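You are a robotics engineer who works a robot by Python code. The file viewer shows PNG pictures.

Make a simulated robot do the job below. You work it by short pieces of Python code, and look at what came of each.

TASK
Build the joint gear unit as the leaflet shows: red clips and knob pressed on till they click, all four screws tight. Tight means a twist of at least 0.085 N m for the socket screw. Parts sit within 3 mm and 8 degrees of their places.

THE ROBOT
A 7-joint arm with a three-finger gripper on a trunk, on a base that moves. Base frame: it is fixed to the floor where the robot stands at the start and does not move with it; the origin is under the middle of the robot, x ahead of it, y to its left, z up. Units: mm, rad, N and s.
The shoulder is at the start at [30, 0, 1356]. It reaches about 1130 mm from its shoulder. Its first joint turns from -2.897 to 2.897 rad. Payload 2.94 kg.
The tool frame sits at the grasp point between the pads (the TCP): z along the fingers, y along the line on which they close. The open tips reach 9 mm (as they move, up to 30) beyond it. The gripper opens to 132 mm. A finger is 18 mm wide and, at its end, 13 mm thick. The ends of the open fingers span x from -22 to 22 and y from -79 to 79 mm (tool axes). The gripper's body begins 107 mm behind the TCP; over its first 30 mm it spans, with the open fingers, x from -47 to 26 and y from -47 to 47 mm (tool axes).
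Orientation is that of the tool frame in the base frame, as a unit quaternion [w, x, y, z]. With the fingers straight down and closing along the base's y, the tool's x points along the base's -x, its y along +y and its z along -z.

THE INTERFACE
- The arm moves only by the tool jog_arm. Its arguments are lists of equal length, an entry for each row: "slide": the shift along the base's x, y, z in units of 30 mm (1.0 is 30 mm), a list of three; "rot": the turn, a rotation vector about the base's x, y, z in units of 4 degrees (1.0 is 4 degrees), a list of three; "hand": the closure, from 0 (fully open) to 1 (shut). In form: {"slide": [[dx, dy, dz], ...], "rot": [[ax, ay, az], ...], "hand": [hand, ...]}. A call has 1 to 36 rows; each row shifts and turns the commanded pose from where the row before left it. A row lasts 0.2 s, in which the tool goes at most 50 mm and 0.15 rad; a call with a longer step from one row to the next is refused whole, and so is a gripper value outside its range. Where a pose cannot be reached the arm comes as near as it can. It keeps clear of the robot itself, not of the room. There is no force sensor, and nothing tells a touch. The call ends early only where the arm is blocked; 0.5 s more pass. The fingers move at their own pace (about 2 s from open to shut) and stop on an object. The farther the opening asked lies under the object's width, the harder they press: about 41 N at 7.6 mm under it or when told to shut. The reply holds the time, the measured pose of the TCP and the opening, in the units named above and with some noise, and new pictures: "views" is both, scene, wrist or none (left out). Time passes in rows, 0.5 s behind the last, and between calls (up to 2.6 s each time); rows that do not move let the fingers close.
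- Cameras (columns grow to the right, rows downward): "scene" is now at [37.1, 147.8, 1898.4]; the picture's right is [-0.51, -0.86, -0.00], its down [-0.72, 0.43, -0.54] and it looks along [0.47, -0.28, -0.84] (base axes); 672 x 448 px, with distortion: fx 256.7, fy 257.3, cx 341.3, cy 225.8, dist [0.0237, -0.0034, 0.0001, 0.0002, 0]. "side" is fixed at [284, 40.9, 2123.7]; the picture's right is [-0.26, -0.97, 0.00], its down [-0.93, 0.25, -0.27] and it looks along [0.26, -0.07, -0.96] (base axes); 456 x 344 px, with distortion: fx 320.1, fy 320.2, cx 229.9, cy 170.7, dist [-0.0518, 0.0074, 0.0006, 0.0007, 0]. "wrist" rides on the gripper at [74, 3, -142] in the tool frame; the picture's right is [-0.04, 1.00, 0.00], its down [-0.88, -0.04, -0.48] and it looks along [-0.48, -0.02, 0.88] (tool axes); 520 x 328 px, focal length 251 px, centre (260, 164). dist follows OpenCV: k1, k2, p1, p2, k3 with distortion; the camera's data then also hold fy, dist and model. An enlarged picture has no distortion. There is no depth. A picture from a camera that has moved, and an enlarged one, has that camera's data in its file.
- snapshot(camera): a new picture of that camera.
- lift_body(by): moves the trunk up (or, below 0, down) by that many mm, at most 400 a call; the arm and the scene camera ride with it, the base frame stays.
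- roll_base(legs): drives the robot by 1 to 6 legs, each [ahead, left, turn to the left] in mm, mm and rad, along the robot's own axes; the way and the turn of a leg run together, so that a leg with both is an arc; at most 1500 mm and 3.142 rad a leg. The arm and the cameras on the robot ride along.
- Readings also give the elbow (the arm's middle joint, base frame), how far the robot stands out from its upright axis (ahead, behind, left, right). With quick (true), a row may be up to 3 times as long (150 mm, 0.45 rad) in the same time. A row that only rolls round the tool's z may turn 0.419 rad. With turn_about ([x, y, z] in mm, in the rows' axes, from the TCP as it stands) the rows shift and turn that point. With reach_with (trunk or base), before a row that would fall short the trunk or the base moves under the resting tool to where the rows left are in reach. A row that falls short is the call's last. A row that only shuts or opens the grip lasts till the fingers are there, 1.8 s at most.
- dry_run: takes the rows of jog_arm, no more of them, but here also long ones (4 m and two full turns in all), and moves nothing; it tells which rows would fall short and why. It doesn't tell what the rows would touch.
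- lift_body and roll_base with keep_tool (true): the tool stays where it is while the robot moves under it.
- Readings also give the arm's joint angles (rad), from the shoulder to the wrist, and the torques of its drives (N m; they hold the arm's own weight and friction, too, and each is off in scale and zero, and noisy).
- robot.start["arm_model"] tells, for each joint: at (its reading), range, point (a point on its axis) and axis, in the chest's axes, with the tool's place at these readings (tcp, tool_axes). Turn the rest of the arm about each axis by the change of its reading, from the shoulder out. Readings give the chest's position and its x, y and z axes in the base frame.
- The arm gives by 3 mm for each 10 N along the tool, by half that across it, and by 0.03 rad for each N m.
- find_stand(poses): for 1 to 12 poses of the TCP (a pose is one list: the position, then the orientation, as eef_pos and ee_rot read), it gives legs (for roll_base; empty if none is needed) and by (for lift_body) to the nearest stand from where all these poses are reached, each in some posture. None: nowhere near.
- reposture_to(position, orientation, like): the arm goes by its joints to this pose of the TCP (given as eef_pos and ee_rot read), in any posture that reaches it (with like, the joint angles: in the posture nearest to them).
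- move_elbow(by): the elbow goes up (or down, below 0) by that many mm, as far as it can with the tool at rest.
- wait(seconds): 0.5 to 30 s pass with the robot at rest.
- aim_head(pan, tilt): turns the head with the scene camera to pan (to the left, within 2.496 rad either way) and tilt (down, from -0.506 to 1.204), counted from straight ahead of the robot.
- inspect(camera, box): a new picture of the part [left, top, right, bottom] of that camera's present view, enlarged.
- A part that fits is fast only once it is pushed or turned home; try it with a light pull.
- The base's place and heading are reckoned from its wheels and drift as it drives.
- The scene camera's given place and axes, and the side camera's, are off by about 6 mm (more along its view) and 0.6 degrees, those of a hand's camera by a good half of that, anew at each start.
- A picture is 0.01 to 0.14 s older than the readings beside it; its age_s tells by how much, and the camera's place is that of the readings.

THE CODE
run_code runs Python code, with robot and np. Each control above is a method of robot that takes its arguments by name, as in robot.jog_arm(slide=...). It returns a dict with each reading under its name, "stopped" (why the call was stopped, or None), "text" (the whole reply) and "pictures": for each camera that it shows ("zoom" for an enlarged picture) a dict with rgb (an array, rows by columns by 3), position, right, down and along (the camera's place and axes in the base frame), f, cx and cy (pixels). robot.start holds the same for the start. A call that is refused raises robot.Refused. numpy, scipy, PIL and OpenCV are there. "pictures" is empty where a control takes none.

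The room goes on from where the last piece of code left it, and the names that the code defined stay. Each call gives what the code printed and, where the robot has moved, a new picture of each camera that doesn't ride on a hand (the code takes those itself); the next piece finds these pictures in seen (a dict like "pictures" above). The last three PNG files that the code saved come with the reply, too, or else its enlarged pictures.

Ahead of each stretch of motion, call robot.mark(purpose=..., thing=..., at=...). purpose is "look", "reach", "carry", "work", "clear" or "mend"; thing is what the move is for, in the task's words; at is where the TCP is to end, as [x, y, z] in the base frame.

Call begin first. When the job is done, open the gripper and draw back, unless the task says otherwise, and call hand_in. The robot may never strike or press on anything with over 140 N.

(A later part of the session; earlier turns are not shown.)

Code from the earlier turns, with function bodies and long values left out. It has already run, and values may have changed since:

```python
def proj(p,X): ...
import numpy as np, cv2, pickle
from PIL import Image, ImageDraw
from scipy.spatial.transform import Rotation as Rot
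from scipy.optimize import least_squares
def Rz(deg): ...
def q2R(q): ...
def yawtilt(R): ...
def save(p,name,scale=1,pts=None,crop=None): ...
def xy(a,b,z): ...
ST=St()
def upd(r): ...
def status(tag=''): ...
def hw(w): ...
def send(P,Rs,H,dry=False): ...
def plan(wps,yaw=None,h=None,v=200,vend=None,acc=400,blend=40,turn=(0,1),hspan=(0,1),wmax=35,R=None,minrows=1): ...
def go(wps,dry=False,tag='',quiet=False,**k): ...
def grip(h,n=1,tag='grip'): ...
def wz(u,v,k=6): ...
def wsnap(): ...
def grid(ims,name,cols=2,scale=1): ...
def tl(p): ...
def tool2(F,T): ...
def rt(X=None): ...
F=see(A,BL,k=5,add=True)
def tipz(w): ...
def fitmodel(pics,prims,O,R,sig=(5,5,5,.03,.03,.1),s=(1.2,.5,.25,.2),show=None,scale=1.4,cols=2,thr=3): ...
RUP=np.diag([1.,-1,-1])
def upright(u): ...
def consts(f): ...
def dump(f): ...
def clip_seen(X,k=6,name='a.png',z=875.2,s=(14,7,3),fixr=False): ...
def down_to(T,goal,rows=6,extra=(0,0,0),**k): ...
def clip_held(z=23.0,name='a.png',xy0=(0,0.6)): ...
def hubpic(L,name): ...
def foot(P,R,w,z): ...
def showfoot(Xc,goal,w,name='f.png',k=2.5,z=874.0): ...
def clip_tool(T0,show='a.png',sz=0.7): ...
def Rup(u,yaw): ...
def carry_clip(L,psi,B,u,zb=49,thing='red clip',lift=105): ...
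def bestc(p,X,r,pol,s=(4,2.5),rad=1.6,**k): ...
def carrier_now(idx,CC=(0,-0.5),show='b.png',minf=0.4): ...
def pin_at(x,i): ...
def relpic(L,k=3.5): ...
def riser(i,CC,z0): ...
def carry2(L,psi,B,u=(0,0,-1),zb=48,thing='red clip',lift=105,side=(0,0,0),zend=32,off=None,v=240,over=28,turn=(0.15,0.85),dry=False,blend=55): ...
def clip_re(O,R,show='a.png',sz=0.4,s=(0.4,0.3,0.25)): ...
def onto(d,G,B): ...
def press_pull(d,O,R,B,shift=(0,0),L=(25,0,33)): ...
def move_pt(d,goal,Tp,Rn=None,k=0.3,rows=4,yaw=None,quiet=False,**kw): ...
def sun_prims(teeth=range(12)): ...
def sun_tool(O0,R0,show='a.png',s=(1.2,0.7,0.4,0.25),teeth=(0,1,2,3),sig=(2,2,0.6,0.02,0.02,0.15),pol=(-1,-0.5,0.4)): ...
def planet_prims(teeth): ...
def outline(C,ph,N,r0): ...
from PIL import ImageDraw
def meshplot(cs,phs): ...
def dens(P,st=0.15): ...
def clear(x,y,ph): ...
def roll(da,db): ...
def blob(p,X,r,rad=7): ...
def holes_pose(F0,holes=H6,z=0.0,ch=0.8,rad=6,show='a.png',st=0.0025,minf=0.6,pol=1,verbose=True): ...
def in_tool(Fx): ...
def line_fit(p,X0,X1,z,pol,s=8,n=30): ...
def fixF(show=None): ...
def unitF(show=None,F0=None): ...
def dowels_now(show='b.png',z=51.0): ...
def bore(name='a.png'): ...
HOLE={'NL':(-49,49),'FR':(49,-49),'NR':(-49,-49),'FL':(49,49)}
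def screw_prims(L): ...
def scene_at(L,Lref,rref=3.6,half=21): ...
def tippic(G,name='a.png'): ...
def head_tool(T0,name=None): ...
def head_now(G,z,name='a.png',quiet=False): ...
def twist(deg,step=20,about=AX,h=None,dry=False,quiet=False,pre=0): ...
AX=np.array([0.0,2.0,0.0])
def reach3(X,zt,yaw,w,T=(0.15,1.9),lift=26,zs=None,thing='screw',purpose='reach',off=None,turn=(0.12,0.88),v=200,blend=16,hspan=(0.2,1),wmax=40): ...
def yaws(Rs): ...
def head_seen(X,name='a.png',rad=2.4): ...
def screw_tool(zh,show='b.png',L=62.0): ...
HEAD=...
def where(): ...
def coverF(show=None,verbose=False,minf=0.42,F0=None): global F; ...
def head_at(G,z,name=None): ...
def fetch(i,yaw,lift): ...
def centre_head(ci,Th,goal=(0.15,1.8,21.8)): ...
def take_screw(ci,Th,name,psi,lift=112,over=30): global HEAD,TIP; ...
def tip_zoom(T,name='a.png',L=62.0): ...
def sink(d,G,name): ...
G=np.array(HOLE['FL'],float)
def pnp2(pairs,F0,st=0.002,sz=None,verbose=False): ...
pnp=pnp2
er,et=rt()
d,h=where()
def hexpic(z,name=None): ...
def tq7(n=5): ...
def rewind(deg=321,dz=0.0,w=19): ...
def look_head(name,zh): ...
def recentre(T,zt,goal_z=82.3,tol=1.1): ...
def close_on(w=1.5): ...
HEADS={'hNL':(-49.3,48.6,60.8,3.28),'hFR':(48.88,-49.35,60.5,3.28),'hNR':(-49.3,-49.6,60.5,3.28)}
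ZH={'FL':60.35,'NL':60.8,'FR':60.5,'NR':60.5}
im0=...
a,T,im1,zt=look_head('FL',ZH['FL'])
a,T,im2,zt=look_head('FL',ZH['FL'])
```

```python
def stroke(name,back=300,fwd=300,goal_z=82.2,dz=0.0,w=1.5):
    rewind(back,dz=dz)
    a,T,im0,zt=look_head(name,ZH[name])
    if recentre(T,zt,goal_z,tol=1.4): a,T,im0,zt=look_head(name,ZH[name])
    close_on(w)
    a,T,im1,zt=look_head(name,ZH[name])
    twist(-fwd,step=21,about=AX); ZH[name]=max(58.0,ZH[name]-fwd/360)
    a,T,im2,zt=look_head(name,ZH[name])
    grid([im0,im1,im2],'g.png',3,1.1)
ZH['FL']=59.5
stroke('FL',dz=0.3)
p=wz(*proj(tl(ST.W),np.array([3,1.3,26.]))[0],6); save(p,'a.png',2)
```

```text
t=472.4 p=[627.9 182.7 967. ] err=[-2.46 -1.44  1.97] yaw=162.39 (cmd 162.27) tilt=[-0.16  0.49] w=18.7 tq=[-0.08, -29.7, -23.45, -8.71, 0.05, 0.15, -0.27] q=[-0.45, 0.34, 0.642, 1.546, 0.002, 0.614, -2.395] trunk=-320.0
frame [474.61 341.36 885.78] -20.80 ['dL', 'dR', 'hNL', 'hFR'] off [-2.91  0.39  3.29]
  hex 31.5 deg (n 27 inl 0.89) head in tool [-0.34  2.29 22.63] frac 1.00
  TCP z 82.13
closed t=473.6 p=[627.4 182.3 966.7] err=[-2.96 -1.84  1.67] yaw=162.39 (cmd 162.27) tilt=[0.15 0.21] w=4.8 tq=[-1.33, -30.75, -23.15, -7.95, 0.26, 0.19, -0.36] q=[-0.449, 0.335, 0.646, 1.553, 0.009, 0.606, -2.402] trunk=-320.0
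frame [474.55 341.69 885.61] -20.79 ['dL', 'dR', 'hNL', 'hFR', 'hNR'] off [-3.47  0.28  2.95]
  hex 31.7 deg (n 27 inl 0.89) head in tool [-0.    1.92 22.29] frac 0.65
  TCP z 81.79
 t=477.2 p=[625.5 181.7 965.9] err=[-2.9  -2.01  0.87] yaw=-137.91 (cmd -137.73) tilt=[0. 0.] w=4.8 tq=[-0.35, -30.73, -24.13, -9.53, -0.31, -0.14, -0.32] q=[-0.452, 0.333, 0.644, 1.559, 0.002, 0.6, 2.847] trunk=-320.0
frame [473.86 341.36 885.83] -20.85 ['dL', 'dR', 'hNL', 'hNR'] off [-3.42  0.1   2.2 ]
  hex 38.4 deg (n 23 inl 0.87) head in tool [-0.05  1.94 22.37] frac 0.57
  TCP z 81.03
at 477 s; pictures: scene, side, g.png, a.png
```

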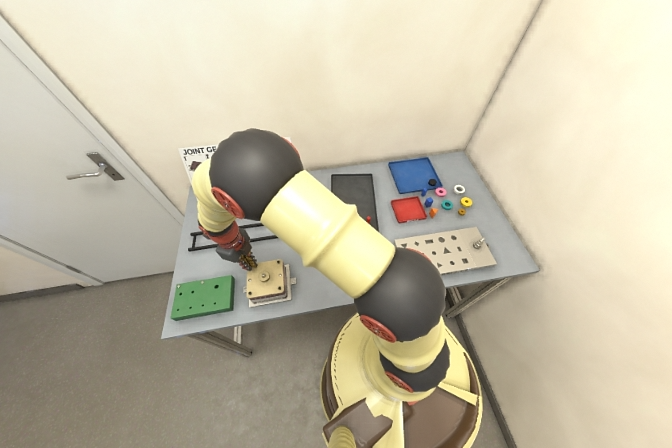

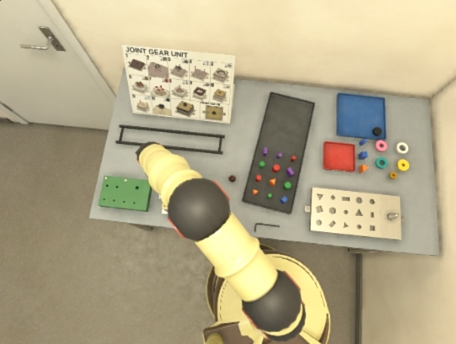

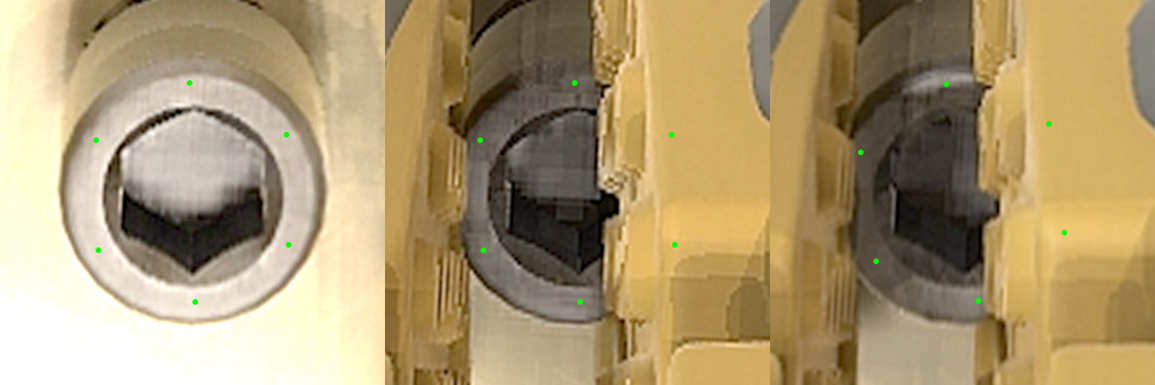

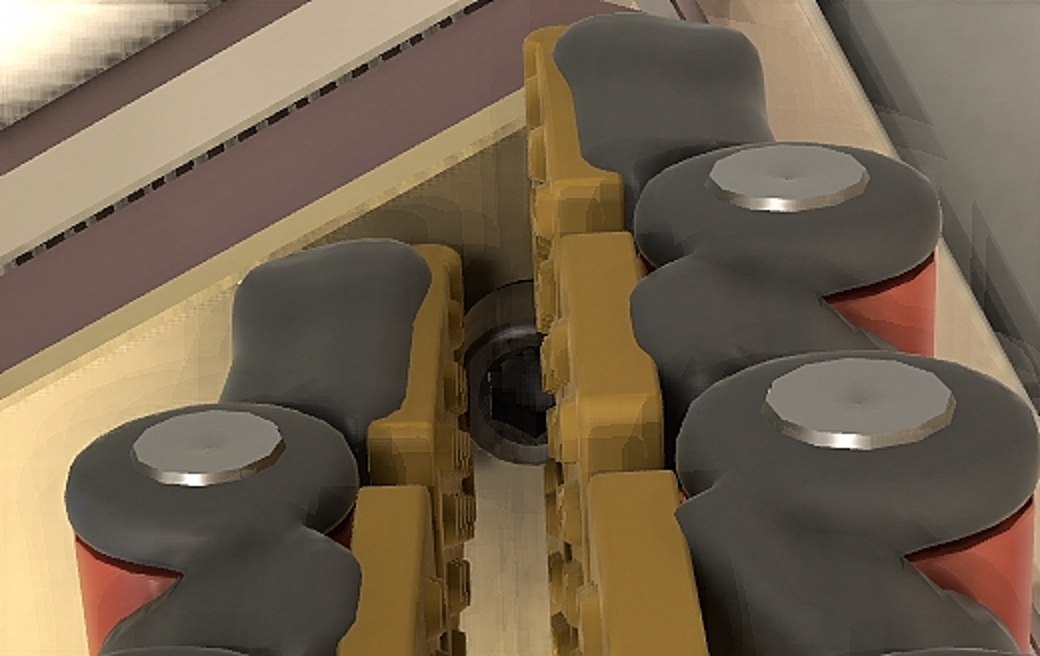

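```python
def t7(n=2):
    v=[ST.r['joint torques'][6]]
    for i in range(n): upd(robot.wait(seconds=0.5)); v.append(ST.r['joint torques'][6])
    return np.array(v)
rewind(300)
a,T,im0,zt=look_head('FL',ZH['FL'])
if recentre(T,zt,82.0,tol=1.4): a,T,im0,zt=look_head('FL',ZH['FL'])
close_on(1.5); ims=[im0]
tot=0
for dg in (140,40,40,40,40):
    twist(-dg,step=20,about=AX,quiet=True); tot+=dg
    v=ST.r['joint torques'][6]
    print(tot,'t7',v,'w',ST.r['grip_width'],'yaw err %.2f'%((yawtilt(q2R(ST.r['ee_rot']))[0]-ST.yaw+180)%360-180),'z',ST.p[2],ST.r['joint torques'])
    a,T,im=hexpic(22.8); ims.append(im)
    if v>-0.17 or ST.r['grip_width']>5.3: break
grid(ims,'g.png',3,1.0)
```

```text
t=481.4 p=[628.5 182.9 968.4] err=[-1.86 -1.24  3.37] yaw=162.39 (cmd 162.27) tilt=[0.02 0.11] w=18.8 tq=[0.09, -30.24, -22.79, -8.36, 0.15, 0.09, -0.28] q=[-0.45, 0.339, 0.639, 1.555, 0.003, 0.607, -2.398] trunk=-320.0
frame [474.12 341.66 886.05] -20.80 ['dL', 'dR', 'hNL', 'hFR'] off [-3.12 -0.12  3.18]
  hex 28.7 deg (n 31 inl 0.81) head in tool [-0.54  1.92 23.34] frac 1.00
  TCP z 82.01
closed t=482.5 p=[628.1 183.1 967.9] err=[-2.26 -1.04  2.87] yaw=162.39 (cmd 162.27) tilt=[-0.16  0.49] w=5.0 tq=[0.15, -30.88, -24.98, -10.5, -0.11, -0.53, -0.35] q=[-0.45, 0.342, 0.637, 1.552, 0.005, 0.613, -2.398] trunk=-320.0
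140 t7 -0.28 w 5.0 yaw err -0.37 z 966.1 [1.01, -30.94, -24.09, -8.87, -0.38, -0.23, -0.28]
  hex 26.6 deg (n 24 inl 0.88) head in tool [-0.03  1.98 22.8 ] frac 0.50
180 t7 -0.32 w 5.0 yaw err -0.57 z 967.0 [1.04, -33.14, -25.22, -9.46, -0.4, 0.23, -0.32]
  hex 31.5 deg (n 26 inl 0.92) head in tool [-0.02  1.99 22.8 ] frac 0.58
220 t7 -0.31 w 5.0 yaw err -0.58 z 967.0 [0.85, -30.46, -24.83, -9.1, -0.51, 0.2, -0.31]
  hex 29.9 deg (n 22 inl 0.95) head in tool [-0.01  1.98 22.8 ] frac 0.61
260 t7 -0.21 w 5.0 yaw err -0.14 z 968.5 [0.99, -32.39, -24.32, -9.29, -0.63, 0.2, -0.21]
  hex 28.6 deg (n 25 inl 0.96) head in tool [ 0.01  1.98 22.8 ] frac 0.56
300 t7 -0.31 w 5.0 yaw err -0.18 z 965.2 [-0.6, -31.74, -25.28, -10.07, -0.28, 0.05, -0.31]
  hex 57.9 deg (n 21 inl 0.81) head in tool [ 0.01  1.96 22.8 ] frac 0.65
at 488 s; pictures: scene, side, g.png
```

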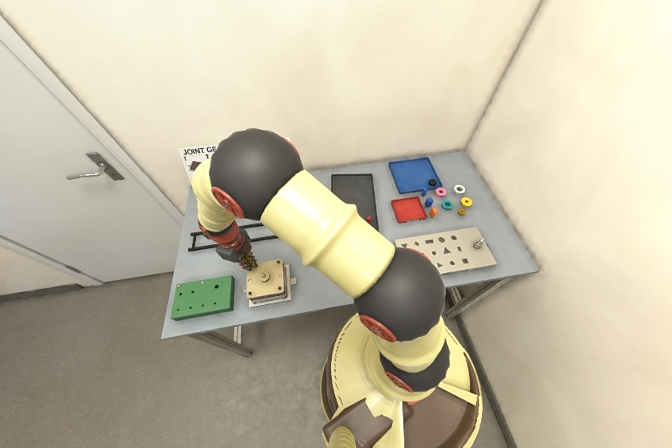

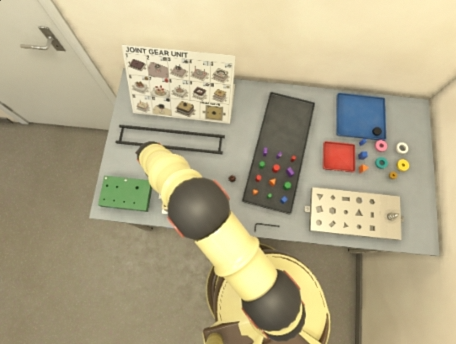

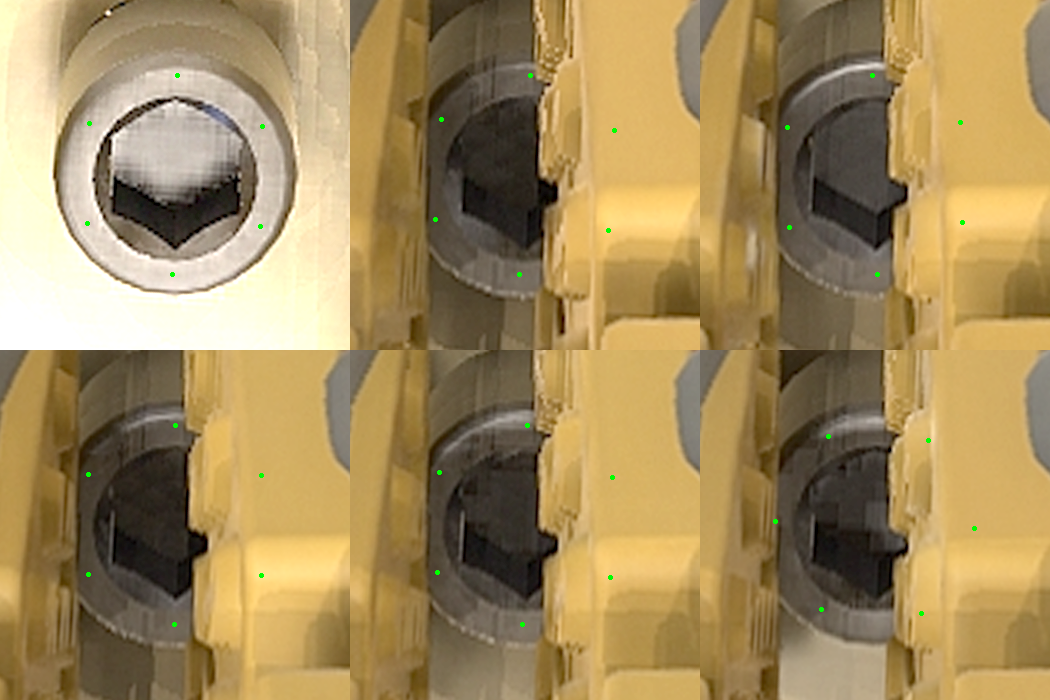

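```python
import inspect as _i
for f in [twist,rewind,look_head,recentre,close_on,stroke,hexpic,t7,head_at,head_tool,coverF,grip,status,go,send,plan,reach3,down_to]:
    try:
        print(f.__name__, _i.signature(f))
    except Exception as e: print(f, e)
for f in [twist,rewind,look_head,recentre,close_on,stroke]:
    print('-----',f.__name__)
    try: dump(f)
    except Exception as e: print(e)
print(ZH,HOLE,HEADS,AX)
status()
```

```text
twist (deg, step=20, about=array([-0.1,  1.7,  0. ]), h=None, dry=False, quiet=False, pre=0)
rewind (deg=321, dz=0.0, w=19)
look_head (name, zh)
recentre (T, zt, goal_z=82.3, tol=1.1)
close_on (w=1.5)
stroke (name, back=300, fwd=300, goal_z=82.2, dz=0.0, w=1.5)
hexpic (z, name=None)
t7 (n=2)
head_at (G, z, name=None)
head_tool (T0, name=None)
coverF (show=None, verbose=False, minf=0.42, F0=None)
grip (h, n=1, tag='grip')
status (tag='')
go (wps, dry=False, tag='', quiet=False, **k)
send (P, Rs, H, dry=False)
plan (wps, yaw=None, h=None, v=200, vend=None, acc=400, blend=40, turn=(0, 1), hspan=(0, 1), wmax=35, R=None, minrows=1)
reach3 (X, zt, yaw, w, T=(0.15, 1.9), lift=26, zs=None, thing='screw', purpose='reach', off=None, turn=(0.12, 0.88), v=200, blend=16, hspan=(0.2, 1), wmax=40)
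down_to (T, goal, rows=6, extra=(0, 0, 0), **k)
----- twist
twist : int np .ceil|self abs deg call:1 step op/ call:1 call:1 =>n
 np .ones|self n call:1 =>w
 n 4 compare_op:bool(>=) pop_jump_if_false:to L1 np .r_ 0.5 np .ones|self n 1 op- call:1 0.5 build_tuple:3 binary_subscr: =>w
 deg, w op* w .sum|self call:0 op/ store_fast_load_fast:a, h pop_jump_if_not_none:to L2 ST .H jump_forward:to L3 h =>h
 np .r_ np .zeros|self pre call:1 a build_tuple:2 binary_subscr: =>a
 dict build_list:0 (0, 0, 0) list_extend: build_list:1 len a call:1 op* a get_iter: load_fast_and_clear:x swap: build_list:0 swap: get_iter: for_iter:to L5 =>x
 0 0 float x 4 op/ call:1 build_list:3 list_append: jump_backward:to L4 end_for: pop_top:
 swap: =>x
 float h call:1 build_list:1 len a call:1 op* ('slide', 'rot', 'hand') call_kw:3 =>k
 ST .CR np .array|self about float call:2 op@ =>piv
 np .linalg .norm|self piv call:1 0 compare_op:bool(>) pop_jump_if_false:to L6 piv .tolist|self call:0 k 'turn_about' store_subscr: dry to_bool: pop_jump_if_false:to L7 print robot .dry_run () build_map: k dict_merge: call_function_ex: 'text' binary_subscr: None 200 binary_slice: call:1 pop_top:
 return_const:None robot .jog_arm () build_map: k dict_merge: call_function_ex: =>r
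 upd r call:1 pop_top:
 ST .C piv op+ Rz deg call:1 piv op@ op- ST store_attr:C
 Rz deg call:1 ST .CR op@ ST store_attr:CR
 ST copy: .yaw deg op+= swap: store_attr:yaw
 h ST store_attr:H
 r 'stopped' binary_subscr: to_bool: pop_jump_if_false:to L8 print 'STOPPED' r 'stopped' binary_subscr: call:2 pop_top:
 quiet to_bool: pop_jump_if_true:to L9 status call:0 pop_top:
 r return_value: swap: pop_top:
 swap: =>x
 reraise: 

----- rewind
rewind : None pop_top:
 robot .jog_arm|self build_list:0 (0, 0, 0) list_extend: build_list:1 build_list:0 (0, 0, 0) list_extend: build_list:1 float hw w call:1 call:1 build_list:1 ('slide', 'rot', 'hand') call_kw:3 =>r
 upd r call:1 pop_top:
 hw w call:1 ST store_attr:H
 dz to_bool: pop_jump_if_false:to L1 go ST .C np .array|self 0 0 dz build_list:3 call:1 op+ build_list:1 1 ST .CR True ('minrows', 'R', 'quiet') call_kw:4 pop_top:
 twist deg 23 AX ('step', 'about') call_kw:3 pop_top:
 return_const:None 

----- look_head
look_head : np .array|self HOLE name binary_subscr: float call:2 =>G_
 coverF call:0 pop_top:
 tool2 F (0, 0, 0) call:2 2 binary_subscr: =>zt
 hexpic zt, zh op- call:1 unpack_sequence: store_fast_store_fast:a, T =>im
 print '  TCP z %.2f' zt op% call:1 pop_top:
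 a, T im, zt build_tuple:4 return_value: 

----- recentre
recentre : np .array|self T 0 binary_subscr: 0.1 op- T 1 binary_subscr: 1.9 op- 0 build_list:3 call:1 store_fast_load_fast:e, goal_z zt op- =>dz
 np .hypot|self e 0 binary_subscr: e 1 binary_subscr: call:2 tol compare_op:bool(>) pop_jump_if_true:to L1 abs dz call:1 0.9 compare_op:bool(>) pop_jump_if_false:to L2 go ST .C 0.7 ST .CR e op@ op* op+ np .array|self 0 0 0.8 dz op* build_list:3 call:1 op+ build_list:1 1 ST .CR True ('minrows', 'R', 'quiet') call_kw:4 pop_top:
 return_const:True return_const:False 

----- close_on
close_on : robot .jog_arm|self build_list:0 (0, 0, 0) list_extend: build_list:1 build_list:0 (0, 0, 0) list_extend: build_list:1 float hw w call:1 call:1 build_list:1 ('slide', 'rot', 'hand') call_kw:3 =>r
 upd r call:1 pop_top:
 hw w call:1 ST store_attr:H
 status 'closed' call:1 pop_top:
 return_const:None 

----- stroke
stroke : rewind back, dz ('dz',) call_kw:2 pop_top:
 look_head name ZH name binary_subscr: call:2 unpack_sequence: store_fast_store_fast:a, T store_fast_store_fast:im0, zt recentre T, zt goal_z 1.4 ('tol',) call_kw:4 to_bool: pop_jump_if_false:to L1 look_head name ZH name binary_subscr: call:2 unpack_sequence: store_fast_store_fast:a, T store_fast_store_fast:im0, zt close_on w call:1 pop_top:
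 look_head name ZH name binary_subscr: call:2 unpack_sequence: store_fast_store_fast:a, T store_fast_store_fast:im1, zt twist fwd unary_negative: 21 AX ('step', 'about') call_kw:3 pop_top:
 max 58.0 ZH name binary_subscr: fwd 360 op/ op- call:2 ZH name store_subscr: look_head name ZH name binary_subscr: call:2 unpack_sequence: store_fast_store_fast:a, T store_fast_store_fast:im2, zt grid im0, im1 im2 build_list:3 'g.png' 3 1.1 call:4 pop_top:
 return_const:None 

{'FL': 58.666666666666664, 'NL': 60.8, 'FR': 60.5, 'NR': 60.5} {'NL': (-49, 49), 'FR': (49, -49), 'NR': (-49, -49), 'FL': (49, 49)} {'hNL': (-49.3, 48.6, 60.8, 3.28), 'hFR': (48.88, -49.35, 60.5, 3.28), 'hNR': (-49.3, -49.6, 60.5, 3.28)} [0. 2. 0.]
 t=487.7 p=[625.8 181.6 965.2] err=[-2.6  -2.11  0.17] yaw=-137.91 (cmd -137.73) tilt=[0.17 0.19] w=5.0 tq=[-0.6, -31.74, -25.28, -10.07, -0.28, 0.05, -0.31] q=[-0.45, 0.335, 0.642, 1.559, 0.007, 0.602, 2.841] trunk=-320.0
at 488 s; pictures: none, as the robot has not moved
```

```python
r1=robot.snapshot(camera='scene'); r2=robot.snapshot(camera='side')
from PIL import Image
Image.fromarray(r1['pictures']['scene']['rgb']).resize((1344,896),Image.LANCZOS).save('s1.png')
Image.fromarray(r2['pictures']['side']['rgb']).resize((912,688),Image.LANCZOS).save('s2.png')
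import os; print(sorted(os.listdir('.'))[:200])
```

```text
['.link', '.mark', '.new', '.shown', 'a.png', 'b.png', 'c.png', 'd.png', 'f.png', 'g.png', 'k.png', 'l1.png', 'l2.png', 'lib0.py', 'lib2.py', 'lib3.py', 'lib4.py', 'lib5.py', 'lib6.py', 'm.png', 'now.json', 'o.png', 'pics', 'printed.txt', 's.png', 's1.png', 's2.png', 'sun.png', 't.png', 'w.png']
at 488 s; pictures: s1.png, s2.png
```

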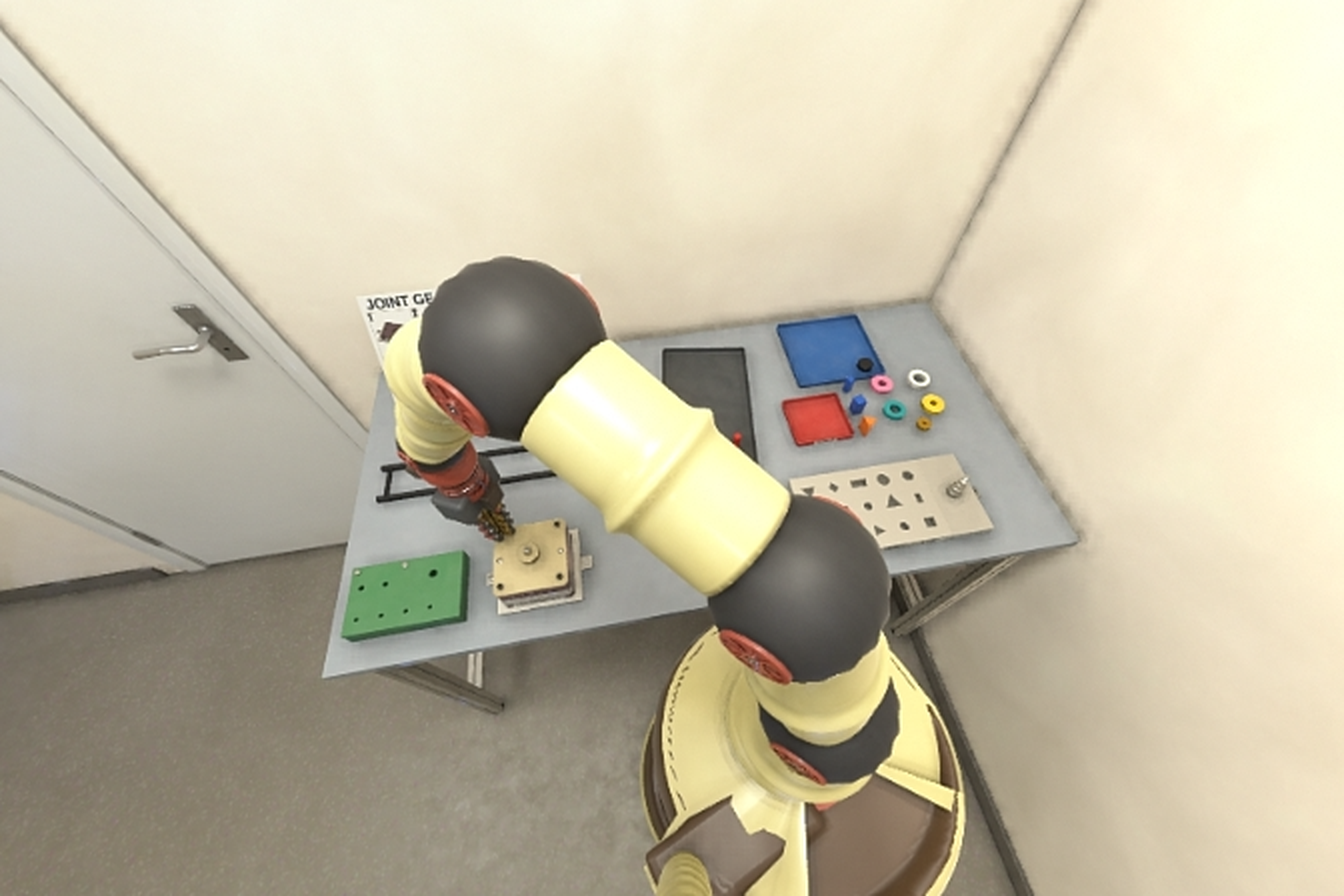

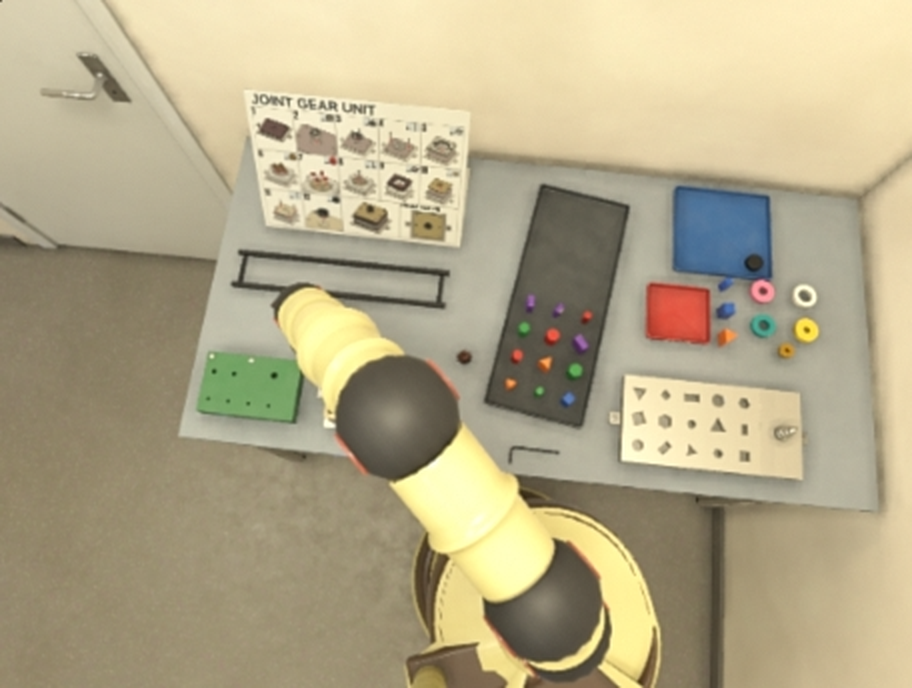

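```python
r=robot.inspect(camera='side',box=[128,88,188,128]); Image.fromarray(r['pictures']['zoom']['rgb']).save('l1.png')
r=robot.inspect(camera='side',box=[172,88,236,128]); Image.fromarray(r['pictures']['zoom']['rgb']).save('l2.png')
r=robot.inspect(camera='side',box=[245,212,290,242]); Image.fromarray(r['pictures']['zoom']['rgb']).save('k.png')
```

```text
at 488 s; pictures: l1.png, l2.png, k.png
```

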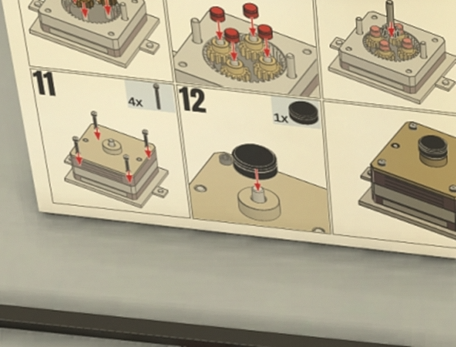

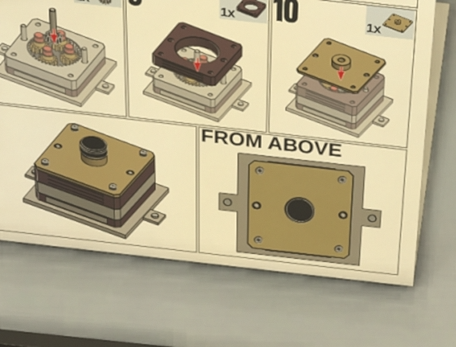

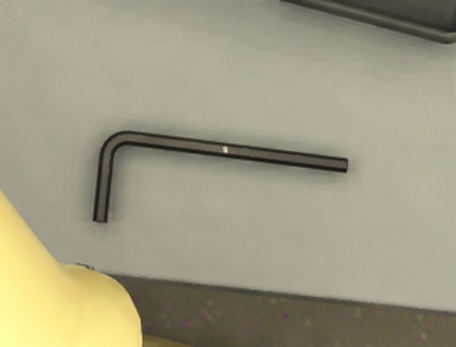

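```python
ZH['FL']=58.2
robot.mark(purpose='work',thing='screw',at=[float(x) for x in ST.p])
rewind(300,dz=0.0)
a,T,im0,zt=look_head('FL',ZH['FL'])
print(a,T,zt)
grid([im0],'g.png',1,2.0)
```

```text
t=492.4 p=[627.9 182.1 967.4] err=[-2.46 -2.04  2.37] yaw=162.28 (cmd 162.27) tilt=[0.04 0.23] w=18.6 tq=[-1.45, -29.76, -22.92, -8.15, 0.01, -0.02, -0.25] q=[-0.45, 0.342, 0.637, 1.552, 0.007, 0.609, -2.398] trunk=-320.0
frame [473.65 340.88 885.82] -20.82 ['dL', 'dR', 'hNL', 'hFR'] off [-2.48  0.28  3.08]
  hex 35.8 deg (n 28 inl 0.96) head in tool [-0.46  2.62 23.72] frac 1.00
  TCP z 81.92
35.838496192106895 [-0.46  2.62 23.72] 81.91795485136701
at 492 s; pictures: scene, side, g.png
```

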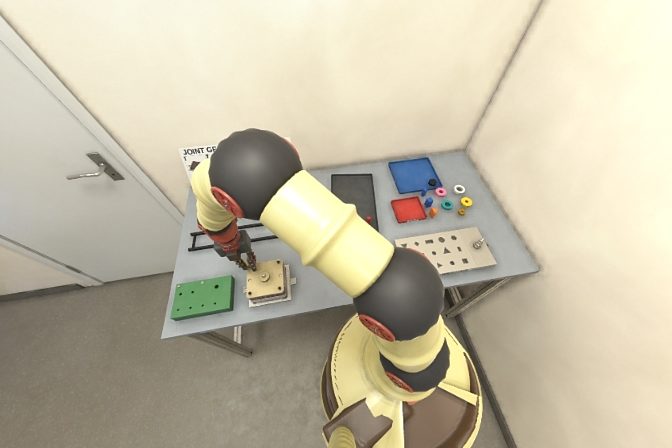

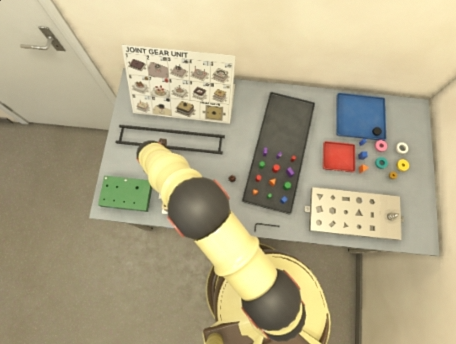

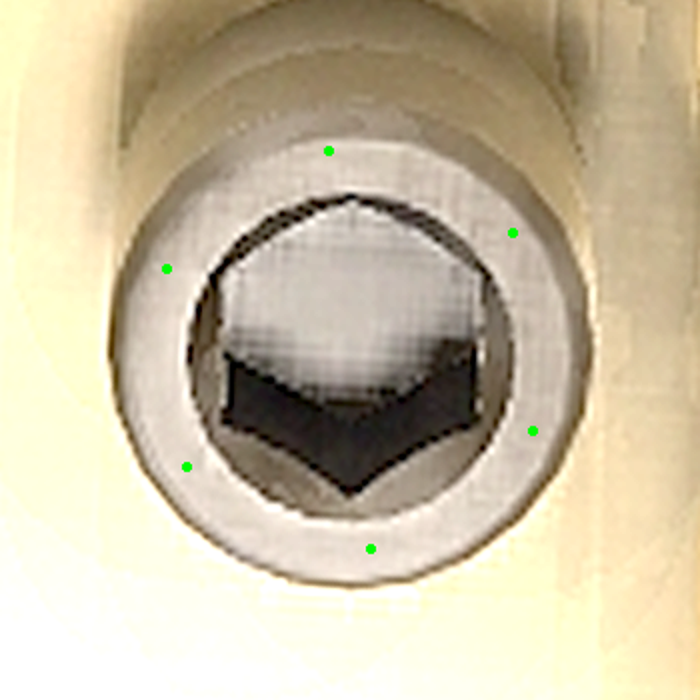

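```python
close_on(1.5)
log=[]
def rd():
    r=ST.r
    return r
print({k:(v if not isinstance(v,(dict,str)) else '..') for k,v in ST.r.items()})
```

```text
closed t=493.3 p=[627.9 182.2 967.9] err=[-2.46 -1.94  2.87] yaw=162.28 (cmd 162.27) tilt=[-0.06  0.36] w=0.4 tq=[-1.24, -29.98, -23.02, -7.84, -0.06, 0.2, -0.27] q=[-0.45, 0.342, 0.637, 1.552, 0.005, 0.613, -2.395] trunk=-320.0
{'stopped': None, 'text': '..', 'clock': 493.3, 'eef_pos': [627.9, 182.2, 967.9], 'ee_rot': [0.001, 0.988, -0.154, -0.003], 'grip_width': 0.4, 'joint angles': [-0.45, 0.342, 0.637, 1.552, 0.005, 0.613, -2.395], 'joint torques': [-1.24, -29.98, -23.02, -7.84, -0.06, 0.2, -0.27], 'elbow': [378.9, 61.6, 1556.0], "joints allow a turn about the tool's z of": [5.411, -0.524], 'trunk travel left (down, up)': [-320.0, 220.0], 'robot x, y, heading': [91.9, -56.1, -0.01], 'stands out': [628.0, 298.0, 305.0, 270.0], 'chest position': [99.2, -54.1, 1252.5], 'chest axes': [[0.9999, -0.0095, -0.0045], [0.0095, 1.0, -0.0028], [0.0045, 0.0027, 1.0]], 'head pan, tilt': [-0.534, 0.991], 'pictures': '..'}
at 493 s; pictures: scene, side
```

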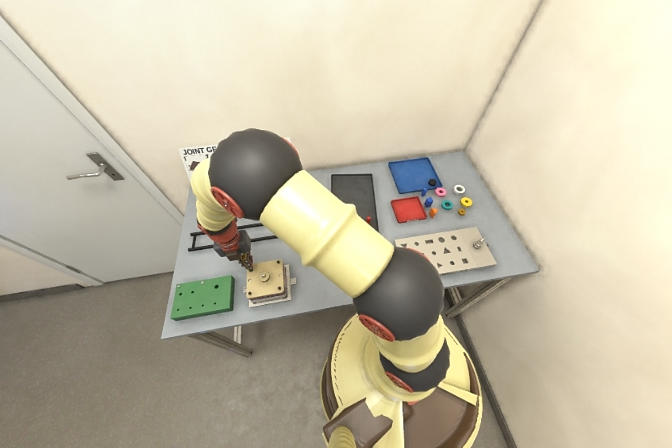

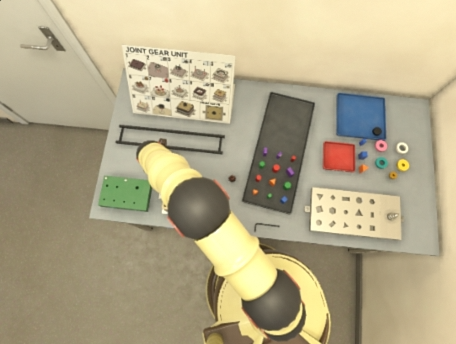

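```python
p=wsnap(); save(p,'a.png',2)
a,T,im1,zt=look_head('FL',ZH['FL'])
grid([im0,im1],'g.png',2,1.4)
```

```text
frame [473.83 340.97 886.  ] -20.90 ['dR', 'hNL', 'hFR', 'hNR'] off [-2.55  0.48  3.38]
  hex 50.9 deg (n 10 inl 0.90) head in tool [-0.48  2.53 24.02] frac 0.29
  TCP z 82.22
at 493 s; pictures: a.png, g.png
```

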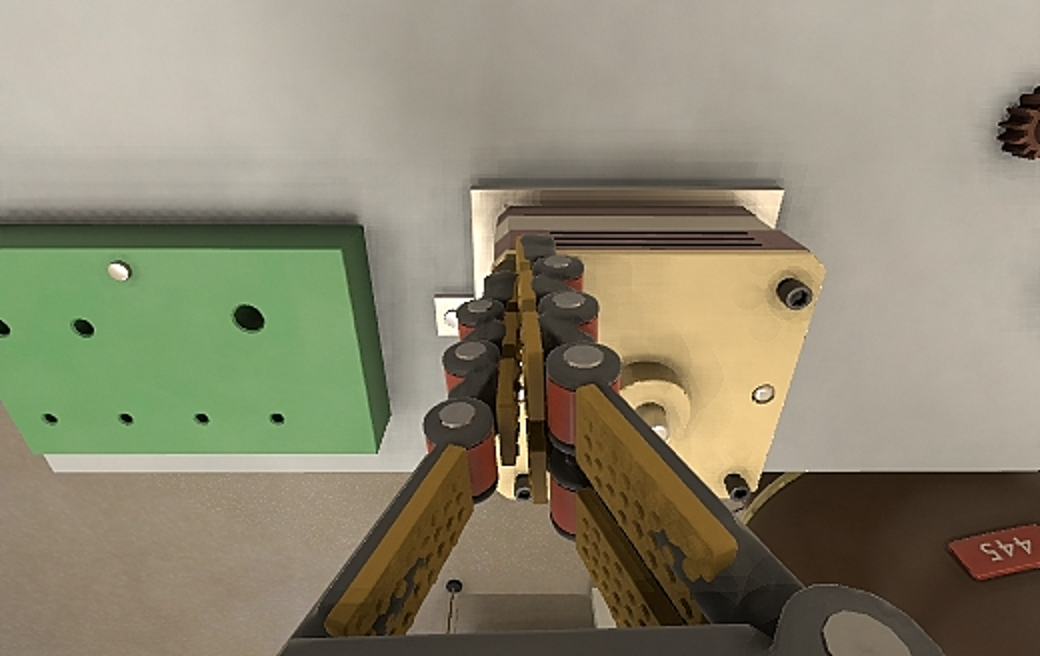

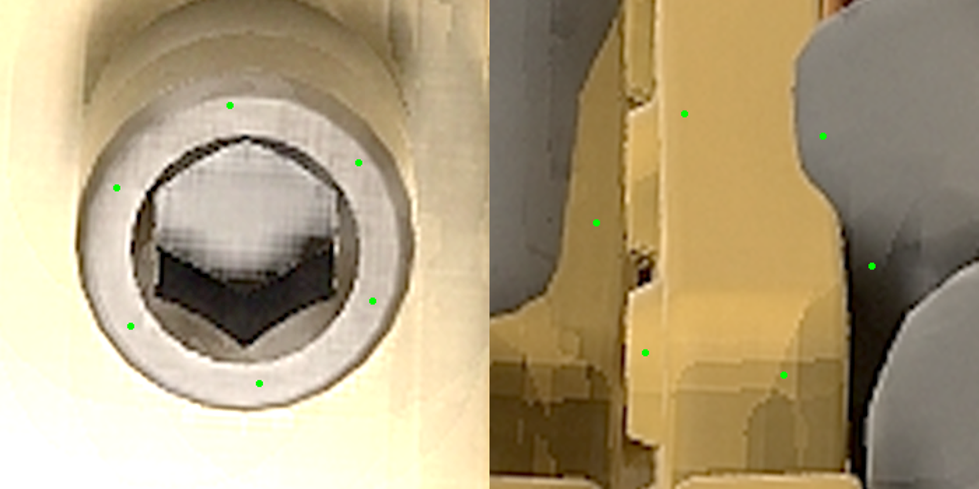

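```python
r=robot.inspect(camera='scene',box=[234,252,270,276]); Image.fromarray(r['pictures']['zoom']['rgb']).resize((1008,672),Image.LANCZOS).save('b.png')
r=robot.inspect(camera='wrist',box=[230,105,310,155]); Image.fromarray(r['pictures']['zoom']['rgb']).resize((1040,656),Image.LANCZOS).save('c.png')
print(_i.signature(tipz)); print([ (w,round(float(tipz(w)),1)) for w in (0,5,10,19,30,60)])
dump(hexpic)
```

```text
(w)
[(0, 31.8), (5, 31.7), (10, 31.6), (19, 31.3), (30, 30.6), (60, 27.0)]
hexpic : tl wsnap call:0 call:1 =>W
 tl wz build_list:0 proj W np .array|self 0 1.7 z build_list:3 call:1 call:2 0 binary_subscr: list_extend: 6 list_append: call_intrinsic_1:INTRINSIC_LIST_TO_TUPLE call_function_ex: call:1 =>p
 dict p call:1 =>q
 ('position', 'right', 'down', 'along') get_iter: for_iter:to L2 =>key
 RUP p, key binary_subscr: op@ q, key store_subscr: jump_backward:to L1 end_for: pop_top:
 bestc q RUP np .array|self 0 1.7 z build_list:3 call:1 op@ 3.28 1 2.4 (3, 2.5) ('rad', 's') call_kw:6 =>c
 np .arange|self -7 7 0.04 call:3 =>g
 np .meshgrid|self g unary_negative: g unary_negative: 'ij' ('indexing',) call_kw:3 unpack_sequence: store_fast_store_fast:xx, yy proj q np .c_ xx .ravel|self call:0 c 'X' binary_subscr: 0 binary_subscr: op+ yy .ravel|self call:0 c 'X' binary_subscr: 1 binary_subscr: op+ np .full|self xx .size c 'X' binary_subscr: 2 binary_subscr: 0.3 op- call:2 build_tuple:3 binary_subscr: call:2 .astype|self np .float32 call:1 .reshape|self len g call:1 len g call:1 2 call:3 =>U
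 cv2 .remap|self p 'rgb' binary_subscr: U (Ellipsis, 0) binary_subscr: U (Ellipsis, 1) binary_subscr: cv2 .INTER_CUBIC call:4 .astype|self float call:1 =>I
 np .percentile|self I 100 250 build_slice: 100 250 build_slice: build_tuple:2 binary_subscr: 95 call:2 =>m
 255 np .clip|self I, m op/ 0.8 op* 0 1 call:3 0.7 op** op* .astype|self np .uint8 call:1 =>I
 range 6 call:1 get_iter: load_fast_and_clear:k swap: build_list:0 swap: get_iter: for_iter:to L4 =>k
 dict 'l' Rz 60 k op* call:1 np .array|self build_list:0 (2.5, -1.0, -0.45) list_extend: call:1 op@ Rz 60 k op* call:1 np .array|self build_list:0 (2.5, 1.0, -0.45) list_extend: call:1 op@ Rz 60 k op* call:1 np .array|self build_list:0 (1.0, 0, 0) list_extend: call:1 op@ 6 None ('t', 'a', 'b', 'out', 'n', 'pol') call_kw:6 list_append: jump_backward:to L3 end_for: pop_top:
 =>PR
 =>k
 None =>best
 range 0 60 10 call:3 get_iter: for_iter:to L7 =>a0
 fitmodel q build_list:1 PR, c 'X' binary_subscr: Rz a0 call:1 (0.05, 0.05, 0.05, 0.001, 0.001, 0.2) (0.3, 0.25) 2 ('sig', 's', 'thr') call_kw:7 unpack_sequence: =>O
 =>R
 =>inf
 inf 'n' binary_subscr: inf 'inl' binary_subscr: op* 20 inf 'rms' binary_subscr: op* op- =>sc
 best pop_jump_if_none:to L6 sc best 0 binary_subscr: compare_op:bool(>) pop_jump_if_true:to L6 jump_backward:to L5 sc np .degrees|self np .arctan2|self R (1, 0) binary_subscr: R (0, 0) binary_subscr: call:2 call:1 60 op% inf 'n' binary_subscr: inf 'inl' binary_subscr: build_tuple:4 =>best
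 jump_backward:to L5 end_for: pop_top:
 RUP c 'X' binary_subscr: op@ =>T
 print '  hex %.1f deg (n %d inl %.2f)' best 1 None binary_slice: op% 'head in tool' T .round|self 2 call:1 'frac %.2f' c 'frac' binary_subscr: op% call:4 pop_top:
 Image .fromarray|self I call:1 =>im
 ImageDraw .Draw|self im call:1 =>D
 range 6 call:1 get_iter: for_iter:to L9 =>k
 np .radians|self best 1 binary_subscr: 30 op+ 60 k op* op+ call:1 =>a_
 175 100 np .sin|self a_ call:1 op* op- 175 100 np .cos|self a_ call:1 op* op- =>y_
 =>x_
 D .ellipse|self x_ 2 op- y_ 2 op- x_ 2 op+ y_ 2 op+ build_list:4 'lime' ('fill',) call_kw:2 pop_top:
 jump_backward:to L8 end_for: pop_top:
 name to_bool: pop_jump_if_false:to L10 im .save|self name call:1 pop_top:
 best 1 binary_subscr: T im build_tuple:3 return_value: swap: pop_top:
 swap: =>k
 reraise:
at 493 s; pictures: b.png, c.png
```

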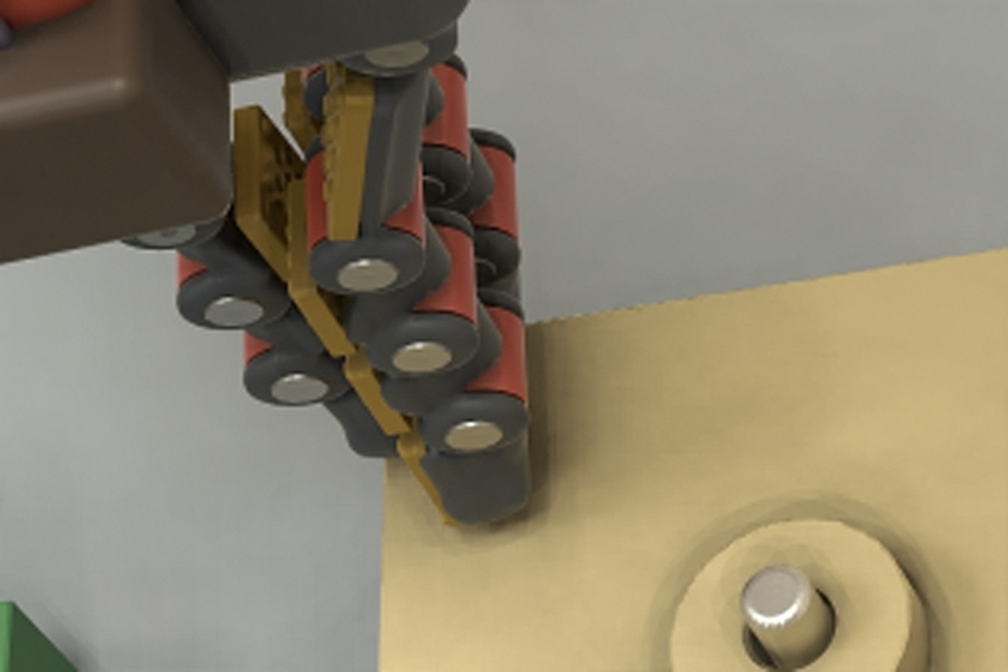

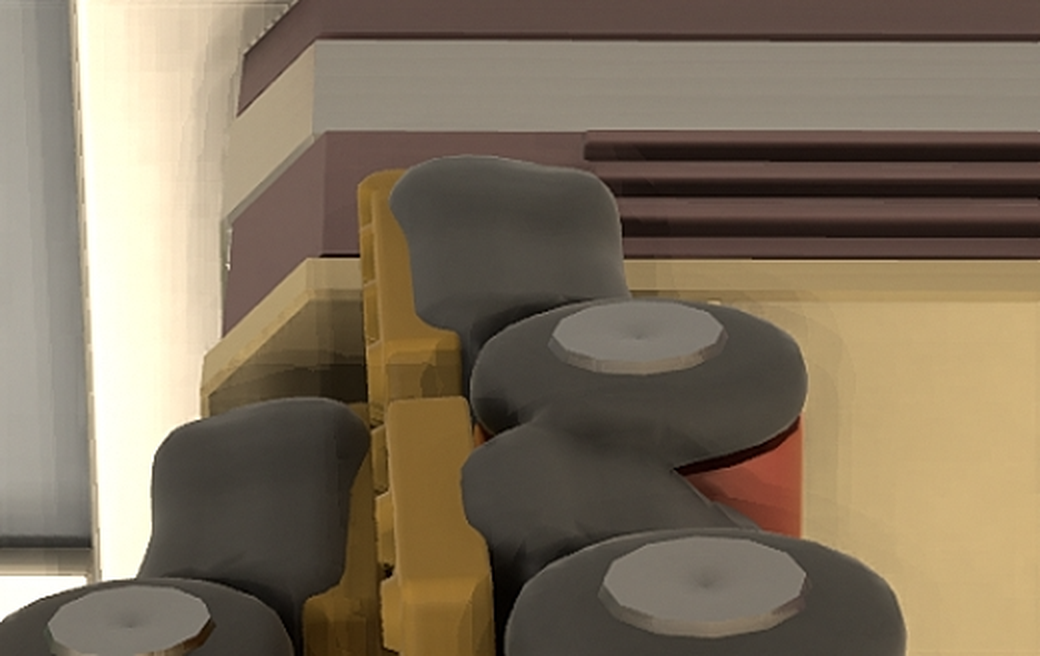

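```python
robot.mark(purpose='mend',thing='screw',at=[float(x) for x in ST.p+np.array([0,0,-3])])
r=robot.jog_arm(slide=[[0,0,0]],rot=[[0,0,0]],hand=[float(hw(19))]); upd(r); ST.H=hw(19); status('open')
e=np.array([-0.46-0.1,2.62-1.9,0])
go([ST.C+0.7*(ST.CR@e)+np.array([0,0,-2.5])],minrows=2,R=ST.CR)
a,T,im0,zt=look_head('FL',58.0)
r=robot.inspect(camera='scene',box=[234,252,270,276]); Image.fromarray(r['pictures']['zoom']['rgb']).resize((1008,672),Image.LANCZOS).save('b.png')
grid([im0],'g.png',1,1.4)
```

```text
open t=494.4 p=[628.2 184.4 969.2] err=[-2.16  0.26  4.17] yaw=162.28 (cmd 162.27) tilt=[-0.04  0.47] w=18.9 tq=[-1.02, -28.25, -21.99, -7.81, -0.06, 0.25, -0.32] q=[-0.45, 0.344, 0.635, 1.55, 0.003, 0.616, -2.395] trunk=-320.0
 t=495.0 p=[627.9 181.3 967. ] err=[-1.93 -2.48  4.47] yaw=162.39 (cmd 162.27) tilt=[-0.08  0.24] w=18.9 tq=[-1.95, -27.35, -20.95, -7.13, 0.13, 0.25, -0.33] q=[-0.45, 0.342, 0.637, 1.552, 0.002, 0.611, -2.395] trunk=-320.0
frame [474.44 341.15 885.7 ] -20.73 ['dL', 'dR', 'hNL', 'hFR'] off [-2.68 -0.4   5.4 ]
  hex 17.8 deg (n 31 inl 0.81) head in tool [-0.57  1.39 23.74] frac 0.67
  TCP z 81.74
at 495 s; pictures: scene, side, b.png, g.png
```

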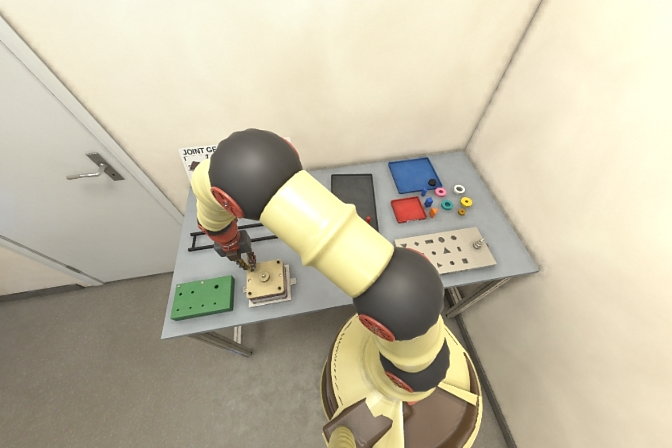

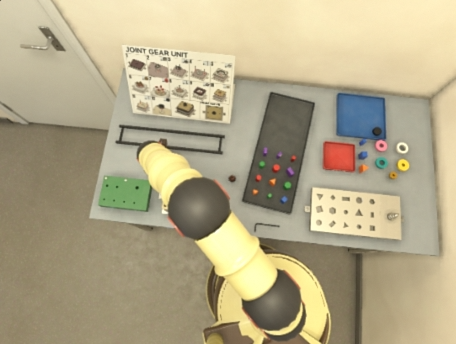

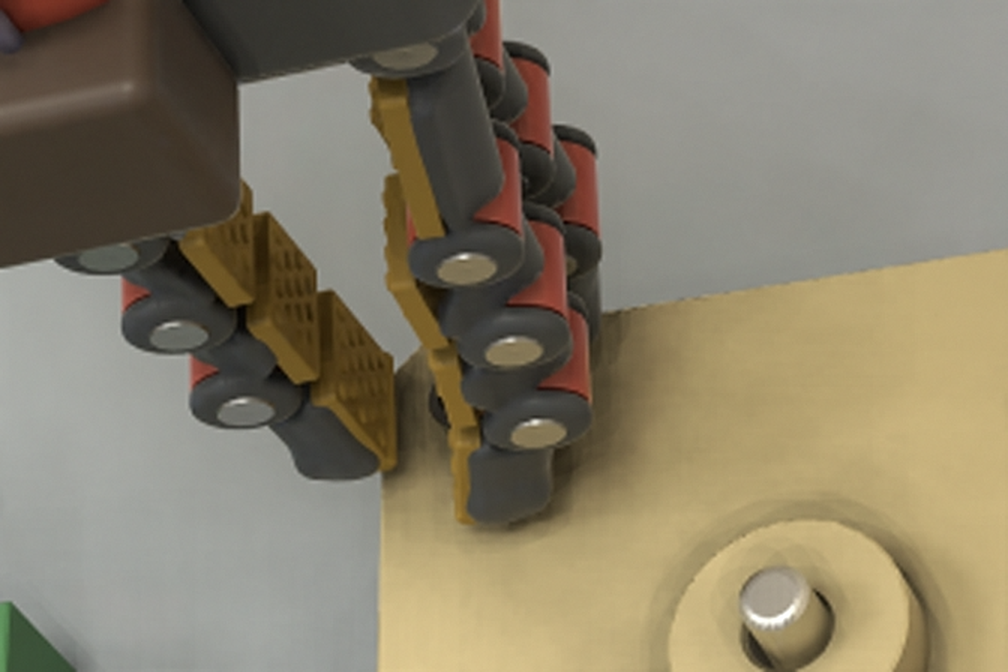

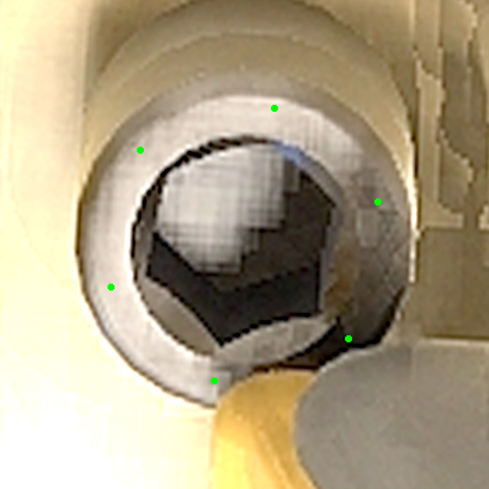

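```python
p=wsnap(); save(p,'a.png',2)
r=robot.inspect(camera='wrist',box=[215,105,315,170]); Image.fromarray(r['pictures']['zoom']['rgb']).resize((1040,676),Image.LANCZOS).save('c.png')
```

```text
at 495 s; pictures: a.png, c.png
```

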